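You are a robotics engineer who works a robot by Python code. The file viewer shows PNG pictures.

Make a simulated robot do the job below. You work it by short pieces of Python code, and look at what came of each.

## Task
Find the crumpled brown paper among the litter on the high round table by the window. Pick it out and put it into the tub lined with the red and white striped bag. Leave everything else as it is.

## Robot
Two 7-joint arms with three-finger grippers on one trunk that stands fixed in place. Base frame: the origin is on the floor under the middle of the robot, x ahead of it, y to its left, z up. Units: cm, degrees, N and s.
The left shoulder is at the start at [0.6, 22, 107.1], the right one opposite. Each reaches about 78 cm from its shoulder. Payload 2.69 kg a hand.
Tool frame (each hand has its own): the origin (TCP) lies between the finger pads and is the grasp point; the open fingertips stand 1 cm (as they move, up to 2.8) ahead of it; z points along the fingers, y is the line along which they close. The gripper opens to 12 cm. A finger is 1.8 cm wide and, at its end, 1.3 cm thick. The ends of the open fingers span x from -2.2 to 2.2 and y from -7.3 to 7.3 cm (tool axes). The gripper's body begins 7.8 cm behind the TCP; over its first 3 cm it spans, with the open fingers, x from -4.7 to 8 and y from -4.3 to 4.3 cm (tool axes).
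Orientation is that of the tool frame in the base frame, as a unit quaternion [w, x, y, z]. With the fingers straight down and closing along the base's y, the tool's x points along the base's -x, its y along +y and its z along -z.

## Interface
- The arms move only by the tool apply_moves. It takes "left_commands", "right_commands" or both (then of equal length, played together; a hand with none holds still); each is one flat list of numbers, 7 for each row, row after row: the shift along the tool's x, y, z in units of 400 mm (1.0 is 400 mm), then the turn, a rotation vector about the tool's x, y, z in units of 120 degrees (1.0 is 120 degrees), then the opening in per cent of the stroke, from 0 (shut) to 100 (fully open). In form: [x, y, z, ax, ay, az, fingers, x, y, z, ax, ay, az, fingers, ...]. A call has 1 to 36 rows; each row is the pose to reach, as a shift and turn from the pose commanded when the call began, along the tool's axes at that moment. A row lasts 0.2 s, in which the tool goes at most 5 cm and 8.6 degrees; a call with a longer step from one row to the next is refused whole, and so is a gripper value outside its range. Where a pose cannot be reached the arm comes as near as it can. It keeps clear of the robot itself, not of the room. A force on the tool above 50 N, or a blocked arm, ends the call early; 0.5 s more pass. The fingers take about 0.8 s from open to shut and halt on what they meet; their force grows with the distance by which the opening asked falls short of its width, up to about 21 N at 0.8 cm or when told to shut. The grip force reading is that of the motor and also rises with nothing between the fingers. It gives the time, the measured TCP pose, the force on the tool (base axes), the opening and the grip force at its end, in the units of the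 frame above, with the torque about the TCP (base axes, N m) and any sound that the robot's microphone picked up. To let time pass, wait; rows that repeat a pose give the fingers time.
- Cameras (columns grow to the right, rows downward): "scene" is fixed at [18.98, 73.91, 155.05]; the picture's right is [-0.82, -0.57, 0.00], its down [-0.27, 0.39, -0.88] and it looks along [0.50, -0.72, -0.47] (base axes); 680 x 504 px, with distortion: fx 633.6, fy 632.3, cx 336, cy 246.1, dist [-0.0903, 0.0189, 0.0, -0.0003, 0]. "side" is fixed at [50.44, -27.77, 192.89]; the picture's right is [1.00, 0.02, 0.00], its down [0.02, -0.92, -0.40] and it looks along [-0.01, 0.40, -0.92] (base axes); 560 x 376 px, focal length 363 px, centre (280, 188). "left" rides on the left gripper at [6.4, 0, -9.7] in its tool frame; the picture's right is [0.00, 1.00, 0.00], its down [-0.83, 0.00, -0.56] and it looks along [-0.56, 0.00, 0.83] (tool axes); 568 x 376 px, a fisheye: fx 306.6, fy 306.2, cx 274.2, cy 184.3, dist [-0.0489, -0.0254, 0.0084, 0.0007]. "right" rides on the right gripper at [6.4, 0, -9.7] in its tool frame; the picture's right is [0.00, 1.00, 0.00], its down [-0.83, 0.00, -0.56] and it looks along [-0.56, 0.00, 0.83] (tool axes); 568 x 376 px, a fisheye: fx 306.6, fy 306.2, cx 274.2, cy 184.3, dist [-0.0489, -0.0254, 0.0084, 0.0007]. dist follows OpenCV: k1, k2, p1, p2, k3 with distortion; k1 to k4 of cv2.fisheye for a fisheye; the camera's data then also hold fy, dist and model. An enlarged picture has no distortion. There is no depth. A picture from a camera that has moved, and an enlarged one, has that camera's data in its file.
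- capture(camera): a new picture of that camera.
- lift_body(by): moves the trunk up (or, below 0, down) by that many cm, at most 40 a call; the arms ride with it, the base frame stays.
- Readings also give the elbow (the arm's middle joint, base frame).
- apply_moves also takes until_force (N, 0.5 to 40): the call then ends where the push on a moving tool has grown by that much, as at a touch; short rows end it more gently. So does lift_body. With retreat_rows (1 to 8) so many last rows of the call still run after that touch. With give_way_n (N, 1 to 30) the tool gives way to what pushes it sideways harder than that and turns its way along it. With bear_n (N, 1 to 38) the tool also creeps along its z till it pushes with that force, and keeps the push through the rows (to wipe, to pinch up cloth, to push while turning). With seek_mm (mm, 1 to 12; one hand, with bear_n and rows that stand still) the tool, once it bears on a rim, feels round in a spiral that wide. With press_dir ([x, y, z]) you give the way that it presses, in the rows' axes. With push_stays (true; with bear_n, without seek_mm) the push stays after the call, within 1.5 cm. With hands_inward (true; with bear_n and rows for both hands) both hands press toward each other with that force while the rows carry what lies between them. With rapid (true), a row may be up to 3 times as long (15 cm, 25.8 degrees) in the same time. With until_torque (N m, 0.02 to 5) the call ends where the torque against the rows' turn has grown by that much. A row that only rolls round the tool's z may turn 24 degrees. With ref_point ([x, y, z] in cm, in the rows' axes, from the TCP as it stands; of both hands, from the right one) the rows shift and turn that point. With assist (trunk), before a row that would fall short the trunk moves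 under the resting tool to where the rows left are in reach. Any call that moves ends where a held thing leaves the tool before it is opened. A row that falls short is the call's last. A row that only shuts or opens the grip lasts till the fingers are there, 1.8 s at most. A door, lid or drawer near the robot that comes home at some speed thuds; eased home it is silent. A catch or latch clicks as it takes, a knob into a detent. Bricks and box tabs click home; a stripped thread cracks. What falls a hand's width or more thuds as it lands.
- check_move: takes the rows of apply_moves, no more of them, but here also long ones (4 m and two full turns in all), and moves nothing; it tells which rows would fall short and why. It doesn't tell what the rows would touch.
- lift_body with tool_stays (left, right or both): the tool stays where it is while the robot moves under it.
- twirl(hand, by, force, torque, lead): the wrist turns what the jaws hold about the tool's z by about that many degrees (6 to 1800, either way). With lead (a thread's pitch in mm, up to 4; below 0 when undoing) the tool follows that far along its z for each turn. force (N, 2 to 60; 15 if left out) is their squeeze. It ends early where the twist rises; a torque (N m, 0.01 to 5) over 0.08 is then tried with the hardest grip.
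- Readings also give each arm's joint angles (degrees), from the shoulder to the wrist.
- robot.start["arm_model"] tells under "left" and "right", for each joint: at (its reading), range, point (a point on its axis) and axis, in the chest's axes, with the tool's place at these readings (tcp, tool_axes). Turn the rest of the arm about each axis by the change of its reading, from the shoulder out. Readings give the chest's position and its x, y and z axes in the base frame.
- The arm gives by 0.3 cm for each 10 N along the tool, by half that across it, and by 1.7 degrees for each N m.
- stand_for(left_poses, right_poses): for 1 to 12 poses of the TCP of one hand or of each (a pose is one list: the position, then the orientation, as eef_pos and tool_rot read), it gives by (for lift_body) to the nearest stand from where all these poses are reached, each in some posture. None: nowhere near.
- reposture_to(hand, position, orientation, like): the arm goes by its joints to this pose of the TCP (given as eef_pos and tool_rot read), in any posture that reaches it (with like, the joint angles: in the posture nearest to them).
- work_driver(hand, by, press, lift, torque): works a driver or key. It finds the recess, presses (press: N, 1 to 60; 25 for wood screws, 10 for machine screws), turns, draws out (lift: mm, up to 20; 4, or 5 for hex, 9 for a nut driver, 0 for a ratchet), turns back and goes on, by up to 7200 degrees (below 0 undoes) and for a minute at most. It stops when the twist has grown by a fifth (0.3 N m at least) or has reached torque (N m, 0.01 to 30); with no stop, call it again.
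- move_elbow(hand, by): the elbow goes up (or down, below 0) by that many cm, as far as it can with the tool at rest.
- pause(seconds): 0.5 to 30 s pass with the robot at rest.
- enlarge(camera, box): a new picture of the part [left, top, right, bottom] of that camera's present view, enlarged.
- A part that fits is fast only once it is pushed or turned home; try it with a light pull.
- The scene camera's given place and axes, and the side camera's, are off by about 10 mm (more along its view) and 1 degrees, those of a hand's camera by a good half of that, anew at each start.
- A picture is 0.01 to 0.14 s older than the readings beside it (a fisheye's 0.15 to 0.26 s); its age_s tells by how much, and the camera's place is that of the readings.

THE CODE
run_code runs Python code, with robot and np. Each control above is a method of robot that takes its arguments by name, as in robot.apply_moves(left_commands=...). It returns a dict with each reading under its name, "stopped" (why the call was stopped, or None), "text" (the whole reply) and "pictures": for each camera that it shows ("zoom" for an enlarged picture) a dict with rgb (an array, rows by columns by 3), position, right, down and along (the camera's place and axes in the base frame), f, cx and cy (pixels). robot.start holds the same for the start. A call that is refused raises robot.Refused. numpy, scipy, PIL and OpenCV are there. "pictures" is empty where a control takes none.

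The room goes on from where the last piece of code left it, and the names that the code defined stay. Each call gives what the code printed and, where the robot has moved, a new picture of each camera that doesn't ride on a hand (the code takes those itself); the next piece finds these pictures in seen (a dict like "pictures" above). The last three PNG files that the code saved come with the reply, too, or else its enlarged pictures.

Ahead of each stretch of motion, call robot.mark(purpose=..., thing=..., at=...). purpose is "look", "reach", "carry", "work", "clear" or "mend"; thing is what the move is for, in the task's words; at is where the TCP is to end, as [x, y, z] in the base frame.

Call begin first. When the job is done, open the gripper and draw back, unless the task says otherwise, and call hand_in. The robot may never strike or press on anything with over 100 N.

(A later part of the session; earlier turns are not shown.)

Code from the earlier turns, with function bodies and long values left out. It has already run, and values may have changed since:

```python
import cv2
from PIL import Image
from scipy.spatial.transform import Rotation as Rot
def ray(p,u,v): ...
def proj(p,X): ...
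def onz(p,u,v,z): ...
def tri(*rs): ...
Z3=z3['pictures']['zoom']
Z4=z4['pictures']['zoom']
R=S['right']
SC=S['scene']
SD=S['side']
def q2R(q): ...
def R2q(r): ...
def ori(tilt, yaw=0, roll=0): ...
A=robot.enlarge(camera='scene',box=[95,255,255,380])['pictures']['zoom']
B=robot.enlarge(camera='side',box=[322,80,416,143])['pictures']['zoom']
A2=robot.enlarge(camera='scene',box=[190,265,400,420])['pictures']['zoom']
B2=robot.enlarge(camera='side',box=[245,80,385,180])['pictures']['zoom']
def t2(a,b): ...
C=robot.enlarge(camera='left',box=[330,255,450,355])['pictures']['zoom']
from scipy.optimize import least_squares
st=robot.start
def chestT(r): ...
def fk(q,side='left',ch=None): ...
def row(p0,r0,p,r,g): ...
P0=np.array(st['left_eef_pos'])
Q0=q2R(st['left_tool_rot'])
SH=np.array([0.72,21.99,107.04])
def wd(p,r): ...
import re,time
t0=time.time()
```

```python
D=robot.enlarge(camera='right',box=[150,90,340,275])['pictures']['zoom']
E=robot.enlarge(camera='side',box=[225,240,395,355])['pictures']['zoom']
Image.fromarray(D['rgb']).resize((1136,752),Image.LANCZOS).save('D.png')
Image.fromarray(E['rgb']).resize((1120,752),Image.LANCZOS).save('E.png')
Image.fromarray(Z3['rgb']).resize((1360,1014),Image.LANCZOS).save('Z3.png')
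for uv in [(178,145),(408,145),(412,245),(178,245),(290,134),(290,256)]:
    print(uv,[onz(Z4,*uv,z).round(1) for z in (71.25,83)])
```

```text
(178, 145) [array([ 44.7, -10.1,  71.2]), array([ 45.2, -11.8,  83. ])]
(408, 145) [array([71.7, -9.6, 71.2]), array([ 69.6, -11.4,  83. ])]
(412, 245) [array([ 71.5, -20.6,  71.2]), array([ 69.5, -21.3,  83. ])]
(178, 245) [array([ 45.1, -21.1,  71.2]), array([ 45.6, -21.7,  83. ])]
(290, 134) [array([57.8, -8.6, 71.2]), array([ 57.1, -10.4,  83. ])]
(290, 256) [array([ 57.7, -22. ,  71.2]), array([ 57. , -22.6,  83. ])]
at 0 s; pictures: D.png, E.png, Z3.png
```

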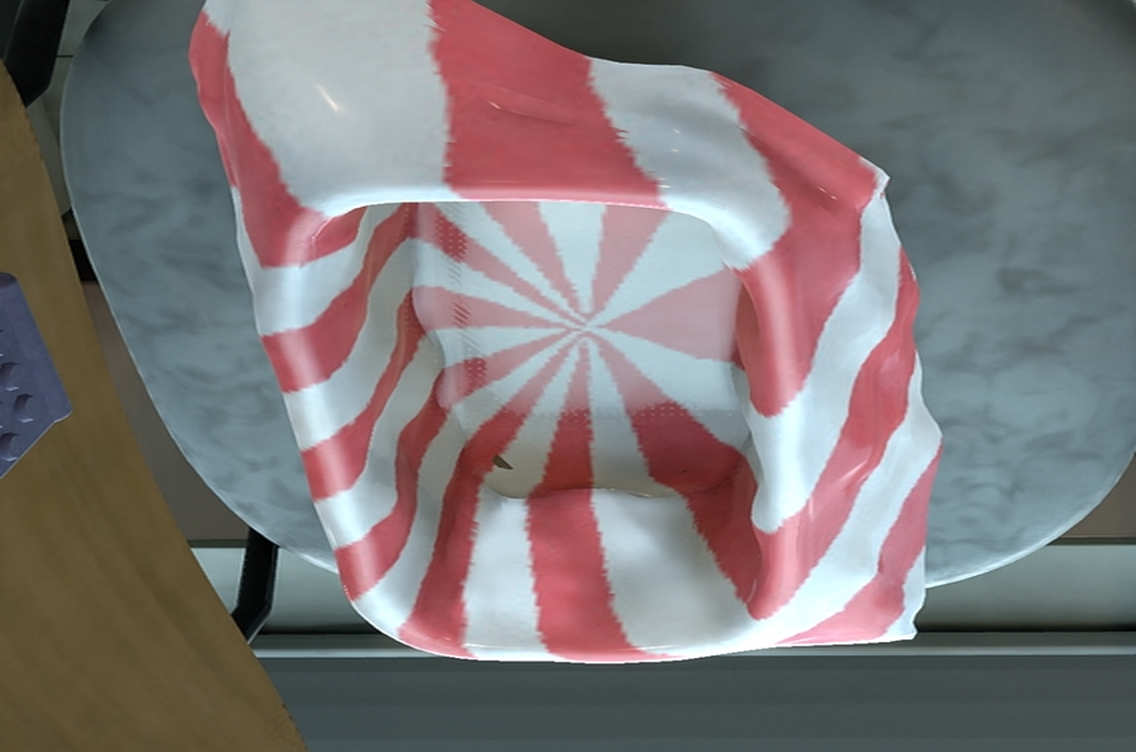

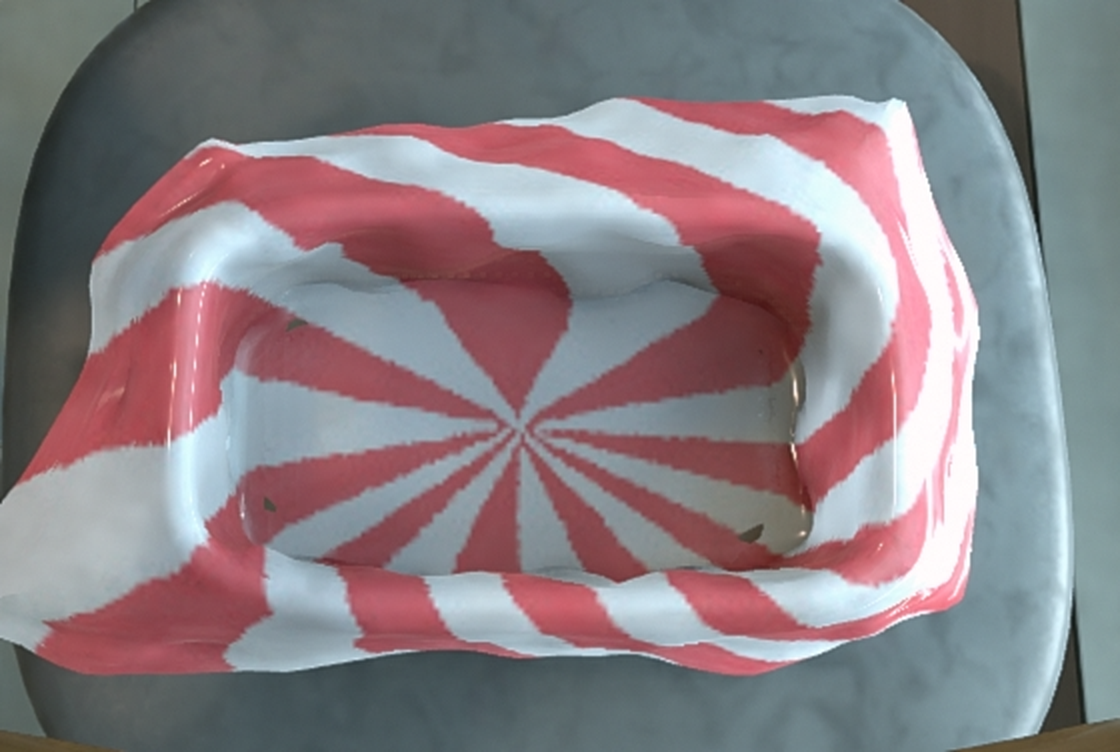

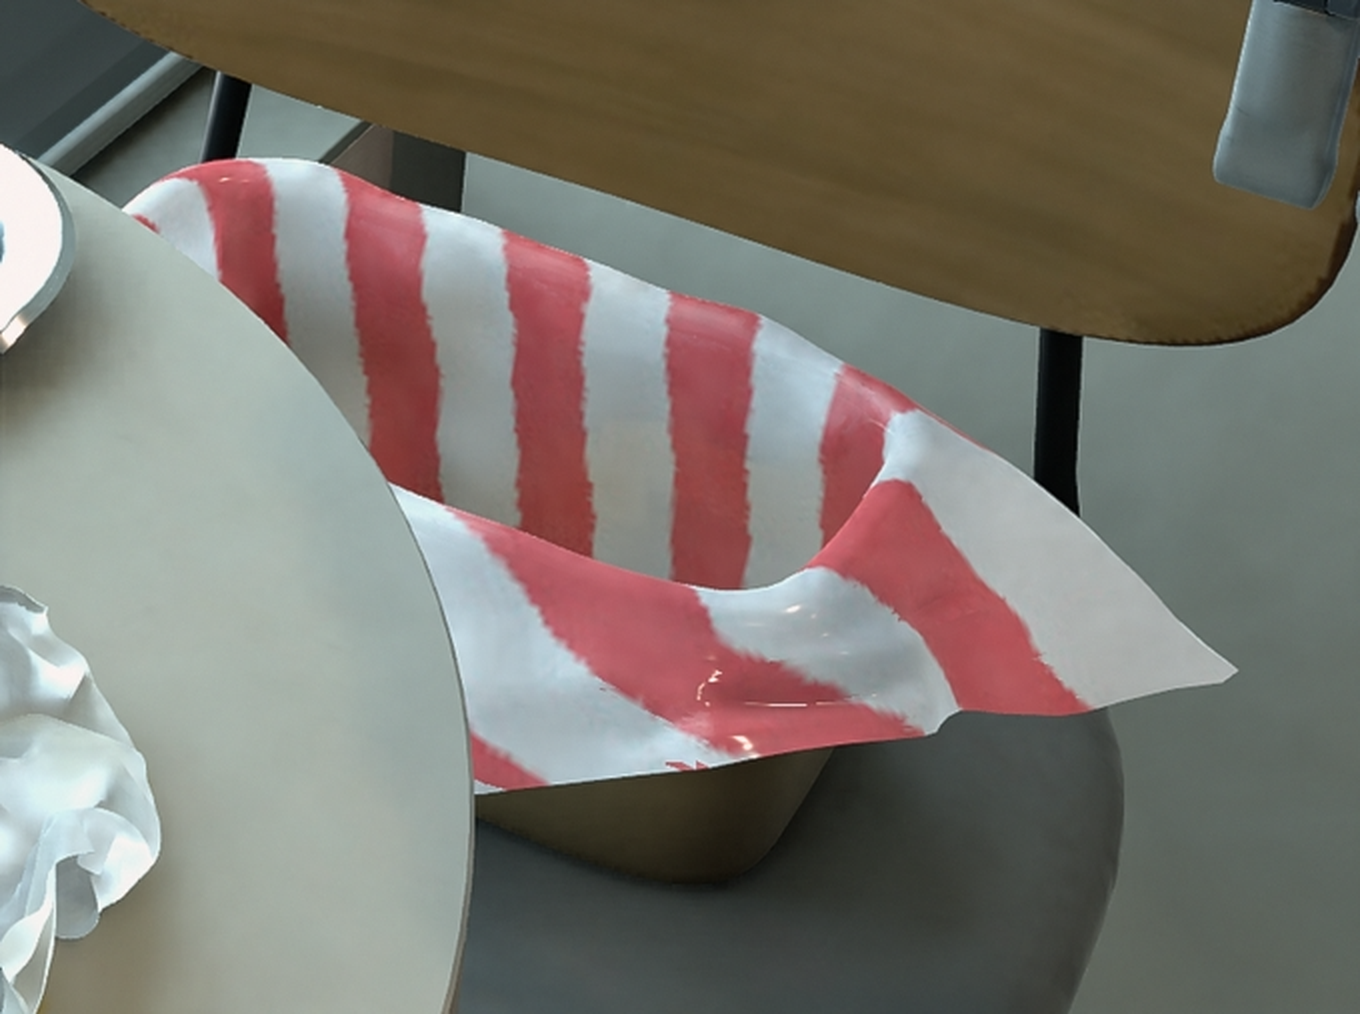

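```python
def h(p,uv): return ray(p,uv[0]/2,uv[1]/2)
print('near rim a',tri(h(D,(447,180)),h(E,(175,438)),h(Z3,(912,483))))
print('near rim b',tri(h(D,(660,190)),h(E,(180,287)),h(Z3,(830,568))))
print('near corner',tri(h(D,(325,215)),h(E,(205,545)),h(Z3,(900,412))))
print('right rim 1',tri(h(D,(270,334)),h(E,(352,610)),h(Z3,(760,317))))
print('right rim 2',tri(h(D,(305,450)),h(E,(520,608)),h(Z3,(590,262))))
print('right rim 3',tri(h(D,(338,548)),h(E,(692,608)),h(Z3,(422,207))))
print('left rim',tri(h(D,(806,385)),h(E,(478,210)),h(Z3,(455,512))))
print('left rim2',tri(h(D,(778,243)),h(E,(262,218)),h(Z3,(697,592))))
print('far',tri(h(D,(628,648)),h(E,(895,318))))
for uv in [(190,230),(190,560),(520,205),(520,250),(520,575),(520,610),(880,200),(900,400),(890,590)]:
    print(uv,onz(E,uv[0]/2,uv[1]/2,84).round(1))
print('chair back',tri(ray(SC,341,228),ray(SD,432,356),ray(R,181,332)))
for uv in [(400,185),(470,192),(540,212),(590,240)]:
    o,d=ray(SC,*uv); print([ (o+d*(y-o[1])/d[1]).round(1) for y in (-28,-32,-36)])
print('small white',tri(h(A2,(470,520)),h(B2,(598,300))),tri(h(A2,(368,565)),h(B2,(603,185)),h(C,(645,338))),tri(h(A2,(668,608)),h(B2,(490,335))))
print('stem',tri(h(A2,(435,897)),h(B2,(462,182)),h(C,(715,219))))
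print('corner',tri(h(A2,(372,295)),h(B2,(785,420)),h(C,(167,443))))
print('lobe corner',tri(h(A,(598,968)),h(B,(210,150)),h(C,(749,422))))
```

```text
near rim a (array([ 40.9 , -17.78,  83.9 ]), [2.03, 1.1, 1.2])
near rim b (array([ 41.13, -11.24,  84.28]), [2.1, 0.79, 1.45])
near corner (array([ 42.51, -22.01,  83.43]), [2.29, 0.96, 1.54])
right rim 1 (array([ 48.47, -24.74,  82.72]), [3.62, 1.45, 2.5])
right rim 2 (array([ 55.2 , -24.76,  81.62]), [5.01, 2.07, 3.42])
right rim 3 (array([ 62.22, -24.79,  80.38]), [6.63, 2.71, 4.53])
left rim (array([52.73, -7.16, 81.76]), [5.39, 2.64, 3.26])
left rim2 (array([44.2 , -7.86, 83.39]), [3.05, 1.23, 2.02])
far (array([ 77.75, -11.64,  57.61]), [3.93, 3.93])
(190, 230) [42.2 -8.6 84. ]
(190, 560) [ 42.9 -22.5  84. ]
(520, 205) [57.2 -7.2 84. ]
(520, 250) [57.2 -9.2 84. ]
(520, 575) [ 57.  -22.9  84. ]
(520, 610) [ 57.  -24.3  84. ]
(880, 200) [73.6 -6.7 84. ]
(900, 400) [ 73.8 -15.4  84. ]
(890, 590) [ 72.8 -23.2  84. ]
chair back (array([ 88.2 , -29.66,  95.32]), [2.71, 0.73, 3.19])
[array([ 73.9, -28. , 106.6]), array([ 76. , -32. , 104.7]), array([ 78.2, -36. , 102.8])]
[array([ 59.2, -28. , 108.8]), array([ 60.8, -32. , 106.9]), array([ 62.4, -36. , 105.1])]
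[array([ 45.9, -28. , 108.3]), array([ 46.9, -32. , 106.5]), array([ 48. , -36. , 104.6])]
[array([ 36.6, -28. , 105.5]), array([ 37.3, -32. , 103.6]), array([ 38. , -36. , 101.6])]
small white (array([ 60.38,  29.28, 109.19]), [0.03, 0.03]) (array([ 59.24,  33.78, 108.68]), [2.26, 1.68, 3.22]) (array([ 56.51,  28.34, 108.26]), [0.01, 0.01])
stem (array([ 55.37,  35.92, 106.24]), [1.07, 0.62, 1.43])
corner (array([ 66.58,  24.94, 106.53]), [2.34, 1.17, 3.03])
lobe corner (array([ 65.85,  39.88, 106.31]), [2.23, 1.13, 2.97])
at 0 s; pictures: none, as the robot has not moved
```

```python
print(D['rgb'].shape,C['rgb'].shape,{a:b for a,b in D.items() if a!='rgb'})
def hh(p,uv): return ray(p,uv[0]*p['rgb'].shape[1]/1136,uv[1]*p['rgb'].shape[0]/752)
print('star',tri(hh(D,(585,327)),h(E,(520,427))))
print('near rim a',tri(hh(D,(447,180)),h(E,(175,438)),h(Z3,(912,483))))
print('near rim b',tri(hh(D,(660,190)),h(E,(180,287)),h(Z3,(830,568))))
print('near corner',tri(hh(D,(325,215)),h(E,(205,545)),h(Z3,(900,412))))
print('right rim 1',tri(hh(D,(270,334)),h(E,(352,610)),h(Z3,(760,317))))
print('right rim 2',tri(hh(D,(305,450)),h(E,(520,608)),h(Z3,(590,262))))
print('right rim 3',tri(hh(D,(338,548)),h(E,(692,608)),h(Z3,(422,207))))
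print('left rim',tri(hh(D,(806,385)),h(E,(478,210)),h(Z3,(455,512))))
print('left rim2',tri(hh(D,(778,243)),h(E,(262,218)),h(Z3,(697,592))))
print('far',tri(hh(D,(628,648)),h(E,(895,318))))
print('small white',tri(h(A2,(368,565)),h(B2,(603,185)),hh(C,(645,338))))
print('stem',tri(h(A2,(435,897)),h(B2,(462,182)),hh(C,(715,219))))
print('corner',tri(h(A2,(372,295)),h(B2,(785,420)),hh(C,(167,443))))
print('lobe corner',tri(h(A,(598,968)),h(B,(210,150)),hh(C,(749,422))))
print('stain',tri(h(A2,(645,865)),h(B2,(405,241)),hh(C,(618,172))))
print('ashtray notch',tri(h(A2,(412,310)),h(B2,(745,425)),hh(C,(172,414))),tri(h(A2,(975,418)),h(B2,(442,515)),hh(C,(65,236))))
print('near white',tri(h(A2,(950,733)),h(B2,(235,315))),tri(h(A2,(860,1000)),h(B2,(300,100)),hh(C,(730,184))))
```

```text
(568, 568, 3) (568, 568, 3) {'position': array([ 20.54,  -8.16, 132.97]), 'right': array([-4.1e-03,  1.0e+00, -2.0e-04]), 'down': array([0.8315, 0.0035, 0.5556]), 'along': array([ 0.5556,  0.0022, -0.8315]), 'f': 836.2, 'cx': 377.8, 'cy': 289.7, 'age_s': 0.193}
star (array([ 57.93, -15.45,  70.36]), [0.01, 0.01])
near rim a (array([ 41.7, -17.7,  84.8]), [0.32, 0.36, 0.22])
near rim b (array([ 41.97, -11.17,  85.21]), [0.32, 0.1, 0.28])
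near corner (array([ 43.46, -21.87,  84.6 ]), [0.25, 0.12, 0.16])
right rim 1 (array([ 49.9 , -24.42,  84.86]), [0.15, 0.03, 0.16])
right rim 2 (array([ 57.03, -24.22,  84.92]), [0.03, 0.06, 0.04])
right rim 3 (array([ 64.34, -24.07,  84.8 ]), [0.04, 0.09, 0.12])
left rim (array([54.5 , -7.06, 84.04]), [1.28, 0.86, 0.72])
left rim2 (array([45.3 , -7.79, 84.63]), [0.73, 0.35, 0.48])
far (array([ 73.61, -12.61,  84.15]), [0.73, 0.73])
small white (array([ 59.79,  33.32, 110.11]), [0.82, 0.85, 1.11])
stem (array([ 55.74,  35.61, 107.22]), [0.1, 0.27, 0.29])
corner (array([ 67.01,  24.47, 108.86]), [0.05, 0.06, 0.08])
lobe corner (array([ 66.44,  39.12, 108.38]), [0.08, 0.16, 0.18])
stain (array([ 53.48,  32.88, 107.09]), [0.03, 0.3, 0.31])
ashtray notch (array([ 65.74,  24.43, 108.67]), [0.37, 0.15, 0.26]) (array([ 54.84,  20.59, 108.48]), [0.16, 0.12, 0.11])
near white (array([ 48.32,  29.04, 109.27]), [1.26, 1.26]) (array([ 49.07,  34.64, 110.  ]), [2.0, 2.23, 2.35])
at 0 s; pictures: none, as the robot has not moved
```

```python
lim=np.array(st['arm_model']['left']['range'])
def ik(p,r,q0,ch=None,w=0.002):
    def f(q):
        P,Rm,_=fk(q,ch=ch)
        return np.r_[P-p,Rot.from_matrix(r.as_matrix().T@Rm).as_rotvec()*30,w*(q-q0)]
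    s=least_squares(f,np.clip(q0,lim[:,0]+.1,lim[:,1]-.1),bounds=(lim[:,0],lim[:,1]))
    return s.x,np.linalg.norm(s.fun[:6])
chg=(np.array([1.8,0,102.85]),Rot.from_euler('y',15,degrees=True).as_matrix())
Gp=np.array([71.5,30.4,110.3]);Gr=ori(54,0,180)
Rr=Rot.from_euler('y',35,degrees=True)*Rot.from_euler('x',-45,degrees=True)*Gr
print(Rr.as_matrix().round(2))
rng=np.random.default_rng(0)
for name,p,r in (('grasp',Gp,Gr),('rel',np.array([57,-16,82.]),Rr)):
    res=[]
    for i in range(25):
        q,e=ik(p,r,rng.uniform(lim[:,0],lim[:,1]),chg)
        if e<0.1: res.append(q)
    for q in sorted(res,key=lambda q:q[2]): print(name,q.round(0),fk(q,ch=chg)[2][3].round(0))
```

```text
[[ 0.81  0.41  0.42]
 [ 0.57 -0.71 -0.42]
 [ 0.13  0.58 -0.8 ]]
grasp [ 112.   -1. -147.   38.  -23.   77.  -19.] [ 32.  23. 108.]
grasp [ 118.   -6. -124.   38.  -44.   73.  -26.] [ 32.  21. 110.]
grasp [ 137.   -7.  -59.   38. -103.   52.  -33.] [ 29.  21. 117.]
grasp [140.  -5. -50.  38.  68. -49. 148.] [ 29.  22. 117.]
grasp [ 146.    6.   -9.   38. -164.   40.  -17.] [ 27.  26. 119.]
grasp [146.  11.   6.  38.  -6. -39. 172.] [ 27.  27. 119.]
grasp [146.  11.   6.  38.  -6. -39. 172.] [ 27.  27. 119.]
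grasp [146.  14.  14.  38. 164.  40.  -4.] [ 27.  28. 119.]
grasp [142.  21.  39.  38. 132.  45.   7.] [ 27.  31. 117.]
grasp [ 140.   23.   47.   38.  -57.  -47. -171.] [ 27.  31. 117.]
grasp [139.  24.  53.  38. 117.  48.  10.] [ 28.  32. 116.]
grasp [ 138.   24.   56.   38.  -66.  -49. -169.] [ 28.  32. 116.]
grasp [134.  26.  71.  38. 100.  53.  13.] [ 28.  32. 115.]
grasp [133.  26.  73.  38.  98.  54.  13.] [ 28.  33. 114.]
grasp [ 130.   27.   81.   38.  -89.  -57. -167.] [ 29.  33. 114.]
grasp [114.  22. 136.  38.  46.  72.   6.] [ 31.  31. 109.]
grasp [112.  19. 147.  38.  37.  75.   3.] [ 31.  30. 108.]
grasp [112.  19. 147.  38.  37.  75.   3.] [ 31.  30. 108.]
grasp [112.  19. 147.  38.  37.  75.   3.] [ 31.  30. 108.]
rel [ 128.  -23.   30.   53.  -20.  -25. -106.] [ 29.   9. 110.]
rel [ 128.  -23.   30.   53.  -20.  -25. -106.] [ 29.   9. 110.]
rel [128. -23.  30.  53. 160.  25.  75.] [ 29.   9. 110.]
rel [126. -20.  36.  53. 147.  26.  82.] [ 29.  10. 110.]
rel [120. -14.  53.  53. -63. -34. -85.] [ 31.  13. 108.]
rel [119. -13.  54.  53. 115.  34.  96.] [ 31.  13. 108.]
rel [117. -12.  59.  53. -71. -37. -83.] [ 31.  14. 107.]
rel [116. -11.  61.  53. -74. -38. -82.] [ 32.  14. 106.]
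rel [115. -11.  63.  53. 104.  39.  98.] [ 32.  14. 106.]
rel [103.  -8.  88.  53.  77.  52.  98.] [ 32.  15. 101.]
rel [101.  -8.  92.  53.  73.  55.  98.] [ 32.  15. 100.]
rel [  91.  -10.  110.   53. -124.  -64.  -87.] [31. 15. 97.]
rel [ 91. -10. 111.  53.  56.  64.  92.] [31. 15. 97.]
rel [ 76. -21. 147.  53.  22.  77.  76.] [28. 10. 92.]
rel [ 76. -21. 147.  53.  22.  77.  76.] [28. 10. 92.]
at 0 s; pictures: none, as the robot has not moved
```

```python
def rows(p0,r0,poses):
    out=[]
    for p,r,g in poses: out+=row(p0,r0,p,r,g)
    return [float(v) for v in out]
Gr=ori(56,6,174)
for pitch,rl,yw in ((35,-45,0),(25,-45,0),(25,-55,-5),(15,-45,-5),(30,-60,-5)):
    Rr=Rot.from_euler('z',yw,degrees=True)*Rot.from_euler('y',pitch,degrees=True)*Rot.from_euler('x',rl,degrees=True)*Gr
    path=[([45,21,122],ori(28,3,87),100),([64,29.6,117],Gr,100),(Gp,Gr,100),([66,29,120],Gr,0),([61,-8,115],ori(56,-28,165),0),([57,-15,97],Rr,0),([57,-16,82],Rr,0)]
    r=robot.check_move(left_commands=rows(P0,Q0,path))
    print(pitch,rl,yw,Rr.as_matrix()[:,2].round(2),wd([57,-16,82],Rr).round(1),r['text'],robot.stand_for(left_poses=[[57,-16,82]+R2q(Rr)])['text'])
```

```text
35 -45 0 [ 0.41 -0.33 -0.85] 56.6 left hand would fall short: row 5, 6, 7 (row 5: the arm is stretched; short by 33.5 cm and 300.0 degrees; the last pose is in reach with the trunk moved by -5.0 cm; with assist the robot looks for a place from which the rows are in reach) by: -10.0
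25 -45 0 [ 0.55 -0.33 -0.76] 54.3 left hand would fall short: row 5, 6 (row 5: the arm is stretched; short by 33.5 cm and 300.0 degrees; another posture of the arm reaches the last pose; with assist the robot looks for a place from which the rows are in reach) by: -10.0
25 -55 -5 [ 0.54 -0.46 -0.7 ] 53.2 left hand would fall short: row 5, 6 (row 5: the arm is stretched; short by 33.5 cm and 300.0 degrees; another posture of the arm reaches the last pose; with assist the robot looks for a place from which the rows are in reach) by: -10.0
15 -45 -5 [ 0.65 -0.39 -0.65] 52.4 left hand would fall short: row 5, 6 (row 5: the arm is stretched; short by 33.5 cm and 300.0 degrees; another posture of the arm reaches the last pose; with assist the robot looks for a place from which the rows are in reach) by: -10.0
30 -60 -5 [ 0.5  -0.49 -0.72] 53.7 left hand would fall short: row 5, 6 (row 5: the arm is stretched; short by 33.5 cm and 300.0 degrees; another posture of the arm reaches the last pose; with assist the robot looks for a place from which the rows are in reach) by: -10.0
at 0 s; pictures: scene, side
```

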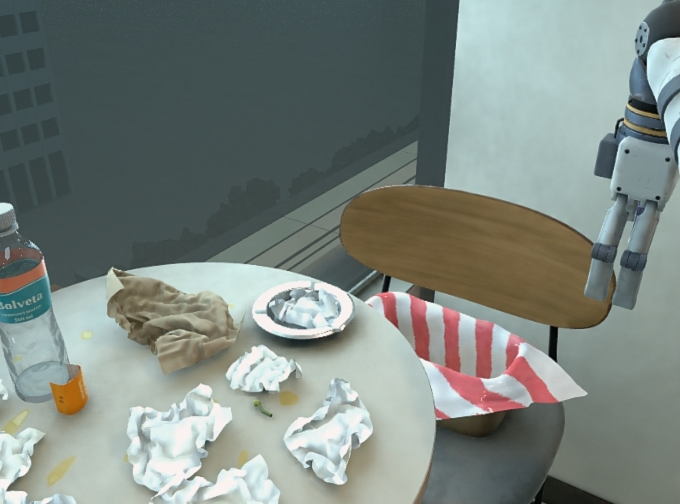

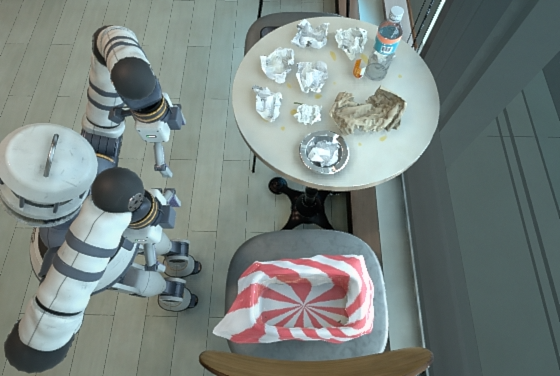

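```python
def rows(p0,r0,poses):
    out=[];prev=np.zeros(3)
    for p,r,g in poses:
        v=(r0.inv()*r).as_rotvec(degrees=True);n=np.linalg.norm(v)
        if n>1e-6:
            alt=v*(n-360)/n
            if np.linalg.norm(alt-prev)<np.linalg.norm(v-prev): v=alt
        prev=v
        out+=list(r0.inv().apply(np.array(p,float)-p0)/40)+list(v/120)+[g]
    return [float(v) for v in out]
for pitch,rl,yw in ((35,-45,0),(25,-45,0),(25,-55,-5),(15,-45,-5),(30,-60,-5)):
    Rr=Rot.from_euler('z',yw,degrees=True)*Rot.from_euler('y',pitch,degrees=True)*Rot.from_euler('x',rl,degrees=True)*Gr
    path=[([45,21,122],ori(28,3,87),100),([64,29.6,117],Gr,100),(Gp,Gr,100),([66,29,120],Gr,0),([61,-8,115],ori(56,-28,165),0),([57,-15,97],Rr,0),([57,-16,82],Rr,0)]
    r=robot.check_move(left_commands=rows(P0,Q0,path))
    print(pitch,rl,yw,Rr.as_matrix()[:,2].round(2),wd([57,-16,82],Rr).round(1),r['text'])
```

```text
35 -45 0 [ 0.41 -0.33 -0.85] 56.6 left hand would fall short: row 7 (row 7: joint 2 at its end (1 is at the shoulder); short by 1.9 cm and 0.0 degrees; the last pose is in reach with the trunk moved by -5.0 cm; with assist the robot looks for a place from which the rows are in reach)
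25 -45 0 [ 0.55 -0.33 -0.76] 54.3 every row is in reach
25 -55 -5 [ 0.54 -0.46 -0.7 ] 53.2 every row is in reach
15 -45 -5 [ 0.65 -0.39 -0.65] 52.4 every row is in reach
30 -60 -5 [ 0.5  -0.49 -0.72] 53.7 every row is in reach
at 0 s; pictures: scene, side
```

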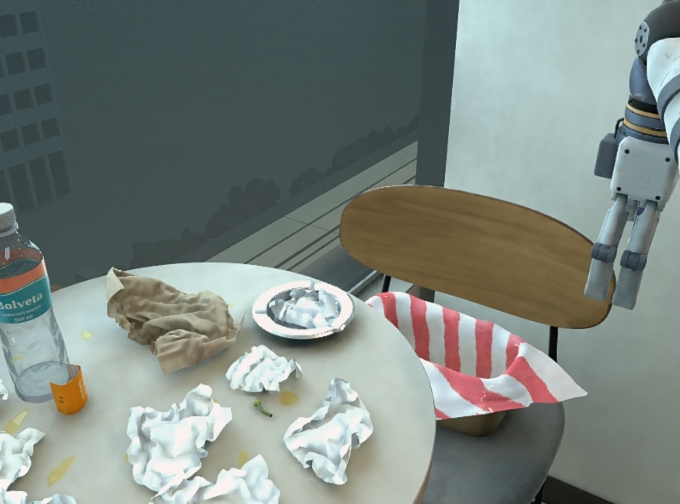

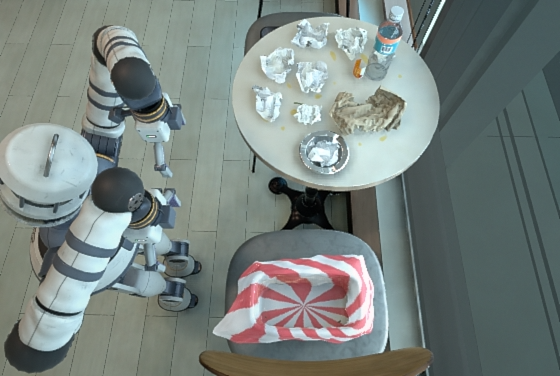

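```python
def show(r):
    global cur
    cur=r
    for k in ('stopped','time_s','left_eef_pos','left_tool_rot','left_force','left_moment','left_grip_width','left_grasp_force','left_joint angles','left_elbow','right_eef_pos','chest position','chest axes'):
        print(k,r.get(k))
    for l in r['text'].split('\n'):
        if not re.match(r'(time_s|left_|right_|chest|trunk travel)',l): print('>>',l)
robot.mark(purpose='reach',thing='crumpled brown paper',at=[71.5,30.4,110.3])
show(robot.lift_body(by=-4.5))
SH=fk(cur['left_joint angles'],ch=chestT(cur))[2][1];print(SH)
for t in (48,50,52,54,56): print(t,wd(Gp,ori(t,6,174)).round(2))
P0=np.array(cur['left_eef_pos']);Q0=q2R(cur['left_tool_rot'])
def ease(n,a=0.22):
    t=(np.arange(n)+.5)/n; v=np.minimum(1,np.minimum(t/a,(1-t)/a)); return np.cumsum(v)/v.sum()
PRE=np.array([64.5,29.7,117.0]);PREr=ori(53,6,174)
path=[(P0+(PRE-P0)*s+np.array([0,0,3.5*np.sin(np.pi*s)]),ori(53*s,6*s,174*s),100) for s in ease(28)]
def steps(p0,r0,path):
    ps=[(p0,r0,0)]+list(path)
    return round(max(np.linalg.norm(np.array(a[0])-b[0]) for a,b in zip(ps,ps[1:])),2),round(max(np.degrees((a[1].inv()*b[1]).magnitude()) for a,b in zip(ps,ps[1:])),2)
print(steps(P0,Q0,path),robot.check_move(left_commands=rows(P0,Q0,path+[(Gp,PREr,100)]))['text'])
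```

```text
stopped None
time_s 1.2
left_eef_pos [28.53, 11.71, 116.21]
left_tool_rot [-0.048, -0.001, 0.999, 0.0]
left_force [-0.8, 0.6, -0.2]
left_moment [-0.02, 0.01, 0.02]
left_grip_width 12.0
left_grasp_force 0.1
left_joint angles [169.7, 25.6, 79.7, 81.6, -32.1, -115.3, 64.4]
left_elbow [18.12, 32.04, 125.67]
right_eef_pos [27.79, -8.13, 117.86]
chest position [1.84, 0.04, 102.87]
chest axes [[0.9401, 0.0, -0.3409], [0.0, 1.0, 0.0001], [0.3409, -0.0001, 0.9401]]
>> the left hand was carried 2.9 cm aside
[  3.7202    22.06     102.190402]
48 56.73
50 56.03
52 55.35
54 54.69
56 54.04
(np.float64(1.9), np.float64(8.14)) every row is in reach
at 1 s; pictures: scene, side
```

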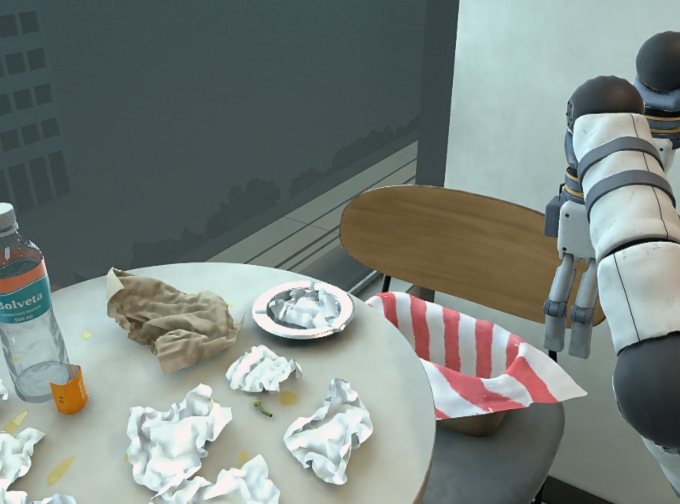

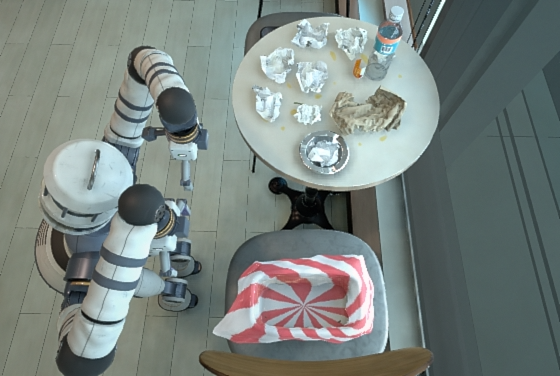

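```python
path=[(P0+(PRE-P0)*s+np.array([0,0,3.5*np.sin(np.pi*s)]),ori(-5.5+58.5*s,6*s,174*s),100) for s in ease(28)]
print(steps(P0,Q0,path))
c=robot.check_move(left_commands=rows(P0,Q0,path))['text'];print(c)
if 'every row' in c:
    robot.mark(purpose='reach',thing='crumpled brown paper',at=PRE.tolist())
    show(robot.apply_moves(left_commands=rows(P0,Q0,path)))
    H1=robot.capture(camera='left')['pictures']['left']
    Image.fromarray(H1['rgb']).resize((1136,752),Image.LANCZOS).save('H1.png')
    print(R2q(PREr))
```

```text
(np.float64(1.9), np.float64(8.22))
every row is in reach
stopped None
time_s 7.2
left_eef_pos [64.47, 29.64, 116.9]
left_tool_rot [0.001, 0.891, 0.095, 0.444]
left_force [1.9, 0.6, 0.1]
left_moment [0.0, -0.02, 0.0]
left_grip_width 12.0
left_grasp_force 0.1
left_joint angles [149.2, 32.9, 76.4, 56.6, -92.7, -68.4, -143.7]
left_elbow [24.44, 35.6, 118.13]
right_eef_pos [27.82, -8.09, 117.74]
chest position [1.88, 0.01, 102.69]
chest axes [[0.9392, 0.0, -0.3433], [0.0, 1.0, 0.0], [0.3433, 0.0, 0.9392]]
>> left joints allow a turn about the tool's z of: [20.0, -310.0]
[5.898059818321145e-17, 0.8900318175306418, 0.09354611354367832, 0.44619781310980877]
at 7 s; pictures: scene, side, H1.png
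```

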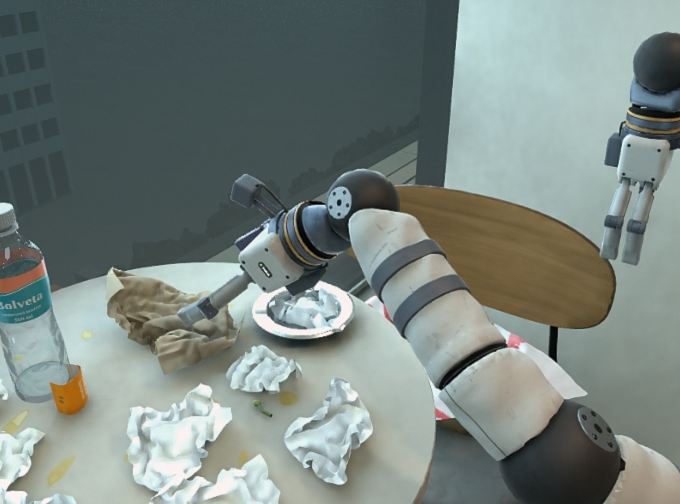

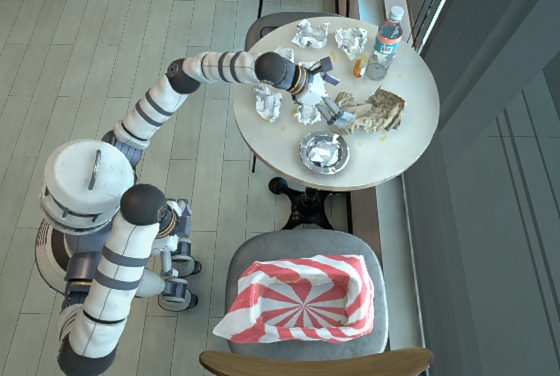

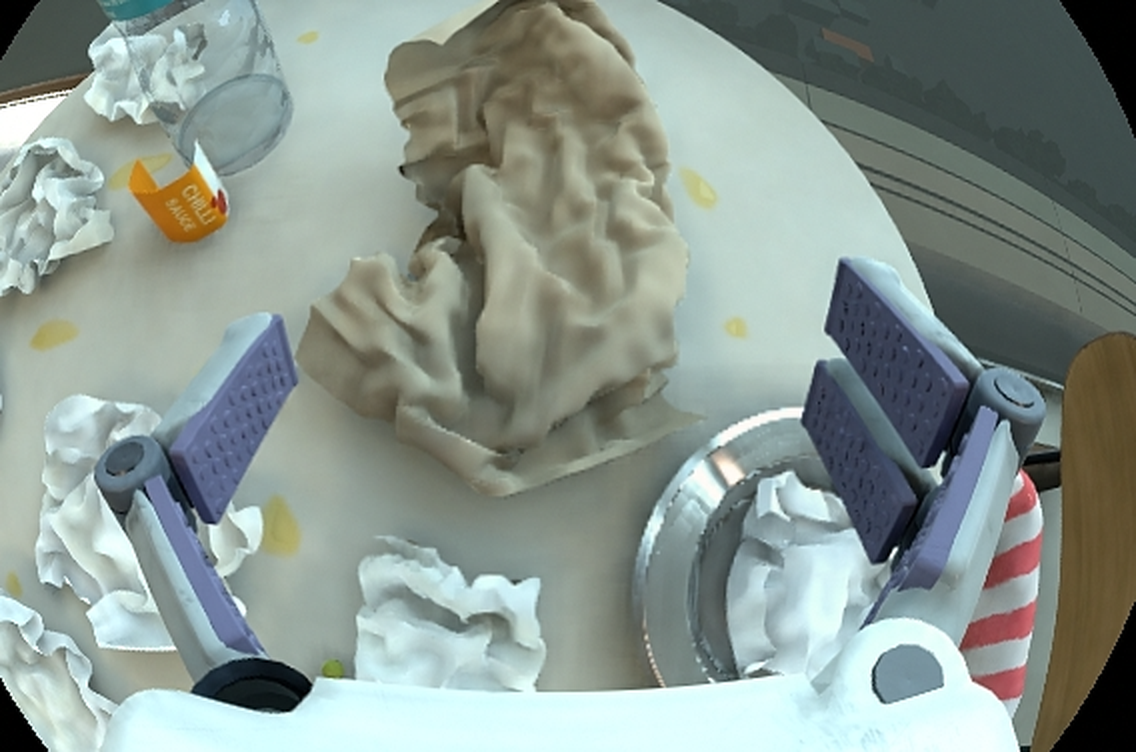

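```python
F=robot.enlarge(camera='left',box=[140,20,380,260])['pictures']['zoom']
G=robot.enlarge(camera='scene',box=[160,160,400,360])['pictures']['zoom']
def sv(p,n,pts=None,lines=None):
    im=cv2.resize(p['rgb'],None,fx=2,fy=2,interpolation=cv2.INTER_CUBIC)
    if pts is not None:
        for u in proj(p,np.array(pts,float)): cv2.circle(im,tuple(int(round(2*a)) for a in u),4,(255,0,0),-1)
    for l,c in (lines or []):
        l=np.array(l,float);l=np.vstack([np.linspace(a,b,6) for a,b in zip(l,l[1:])])
        cv2.polylines(im,[np.round(proj(p,l)*2).astype(np.int32)],False,c,1,cv2.LINE_AA)
    Image.fromarray(im).save(n)
known=[[66.37,39.22,108.48],[67.91,38.52,110.07],[69.54,37.35,110.61],[70.15,36.67,110.27],[74.58,34.7,109.66],[74.73,37.44,109.08],[67.09,24.42,108.88],[71.28,27.02,111.71],[67.93,34.67,111.42],[64.91,34.37,110.63],[62.93,30.84,110.06],[71.32,23.11,107.15]]
sv(F,'F.png',known)
Pc=np.array(cur['left_eef_pos']);Qc=q2R(cur['left_tool_rot'])
T=lambda pts,p=None,r=None:(Pc if p is None else p)+(Qc if r is None else r).apply(np.array(pts,float))
ls=[(T([[-.9,-7.3,1],[.9,-7.3,1],[.9,-6,1],[-.9,-6,1],[-.9,-7.3,1]]),(255,0,0)),
    (T([[-4.7,-4.3,-7.8],[8,-4.3,-7.8],[8,4.3,-7.8],[-4.7,4.3,-7.8],[-4.7,-4.3,-7.8]]),(0,255,0)),(T([[0,0,0],[0,0,-22]]),(0,0,255))]
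sv(G,'G.png',None,ls)
```

```text
at 7 s; pictures: F.png, G.png
```

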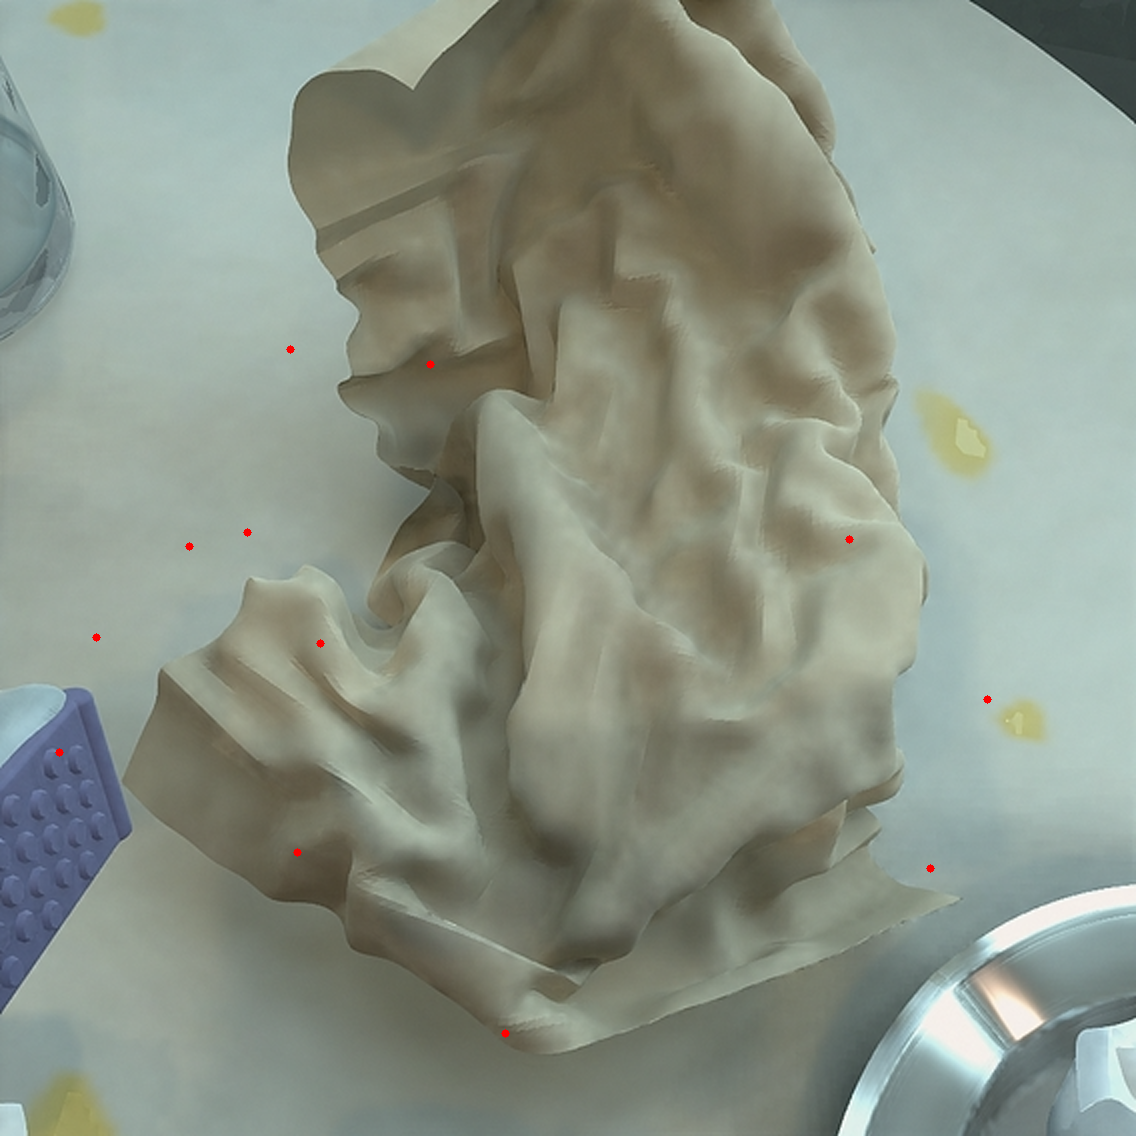

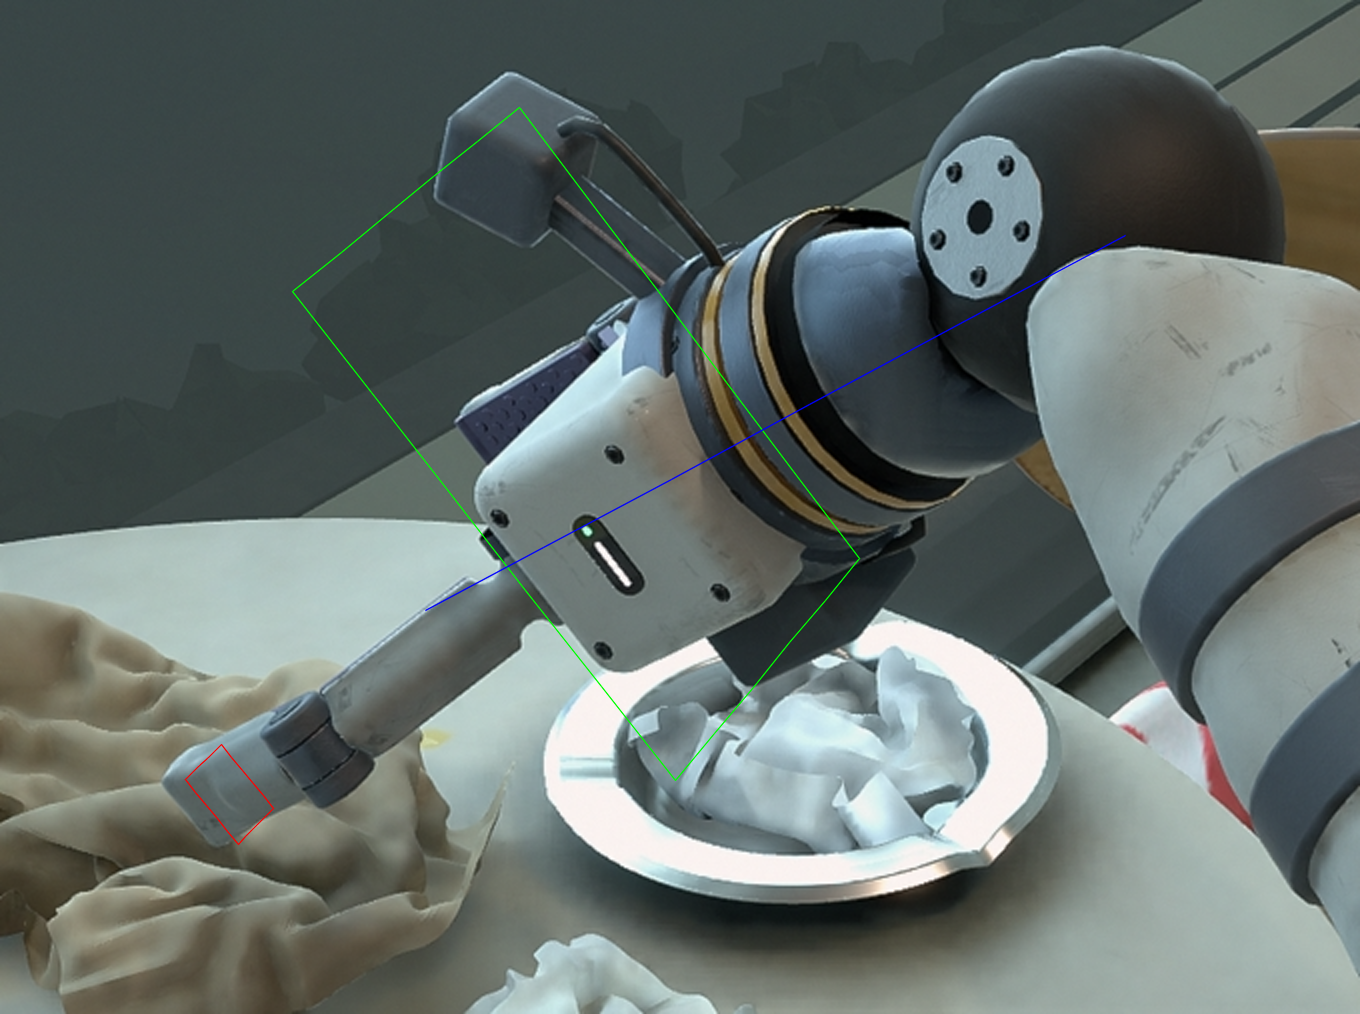

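```python
I=robot.enlarge(camera='side',box=[285,50,405,145])['pictures']['zoom']
tips=[[.9,-6,1],[-.9,-6,1],[2.2,6,1],[.4,6,1],[-.4,6,1],[-2.2,6,1]]
sv(I,'I.png',T(tips))
sv(H1,'H1.png',T(tips))
print(proj(H1,T(tips))*2)
```

```text
[[262.41077134 309.01868497]
 [280.61061017 378.657279  ]
 [841.12603828 251.88940177]
 [824.24558589 328.13497441]
 [816.3724747  359.27509182]
 [798.55655268 422.81605986]]
at 7 s; pictures: I.png, H1.png
```

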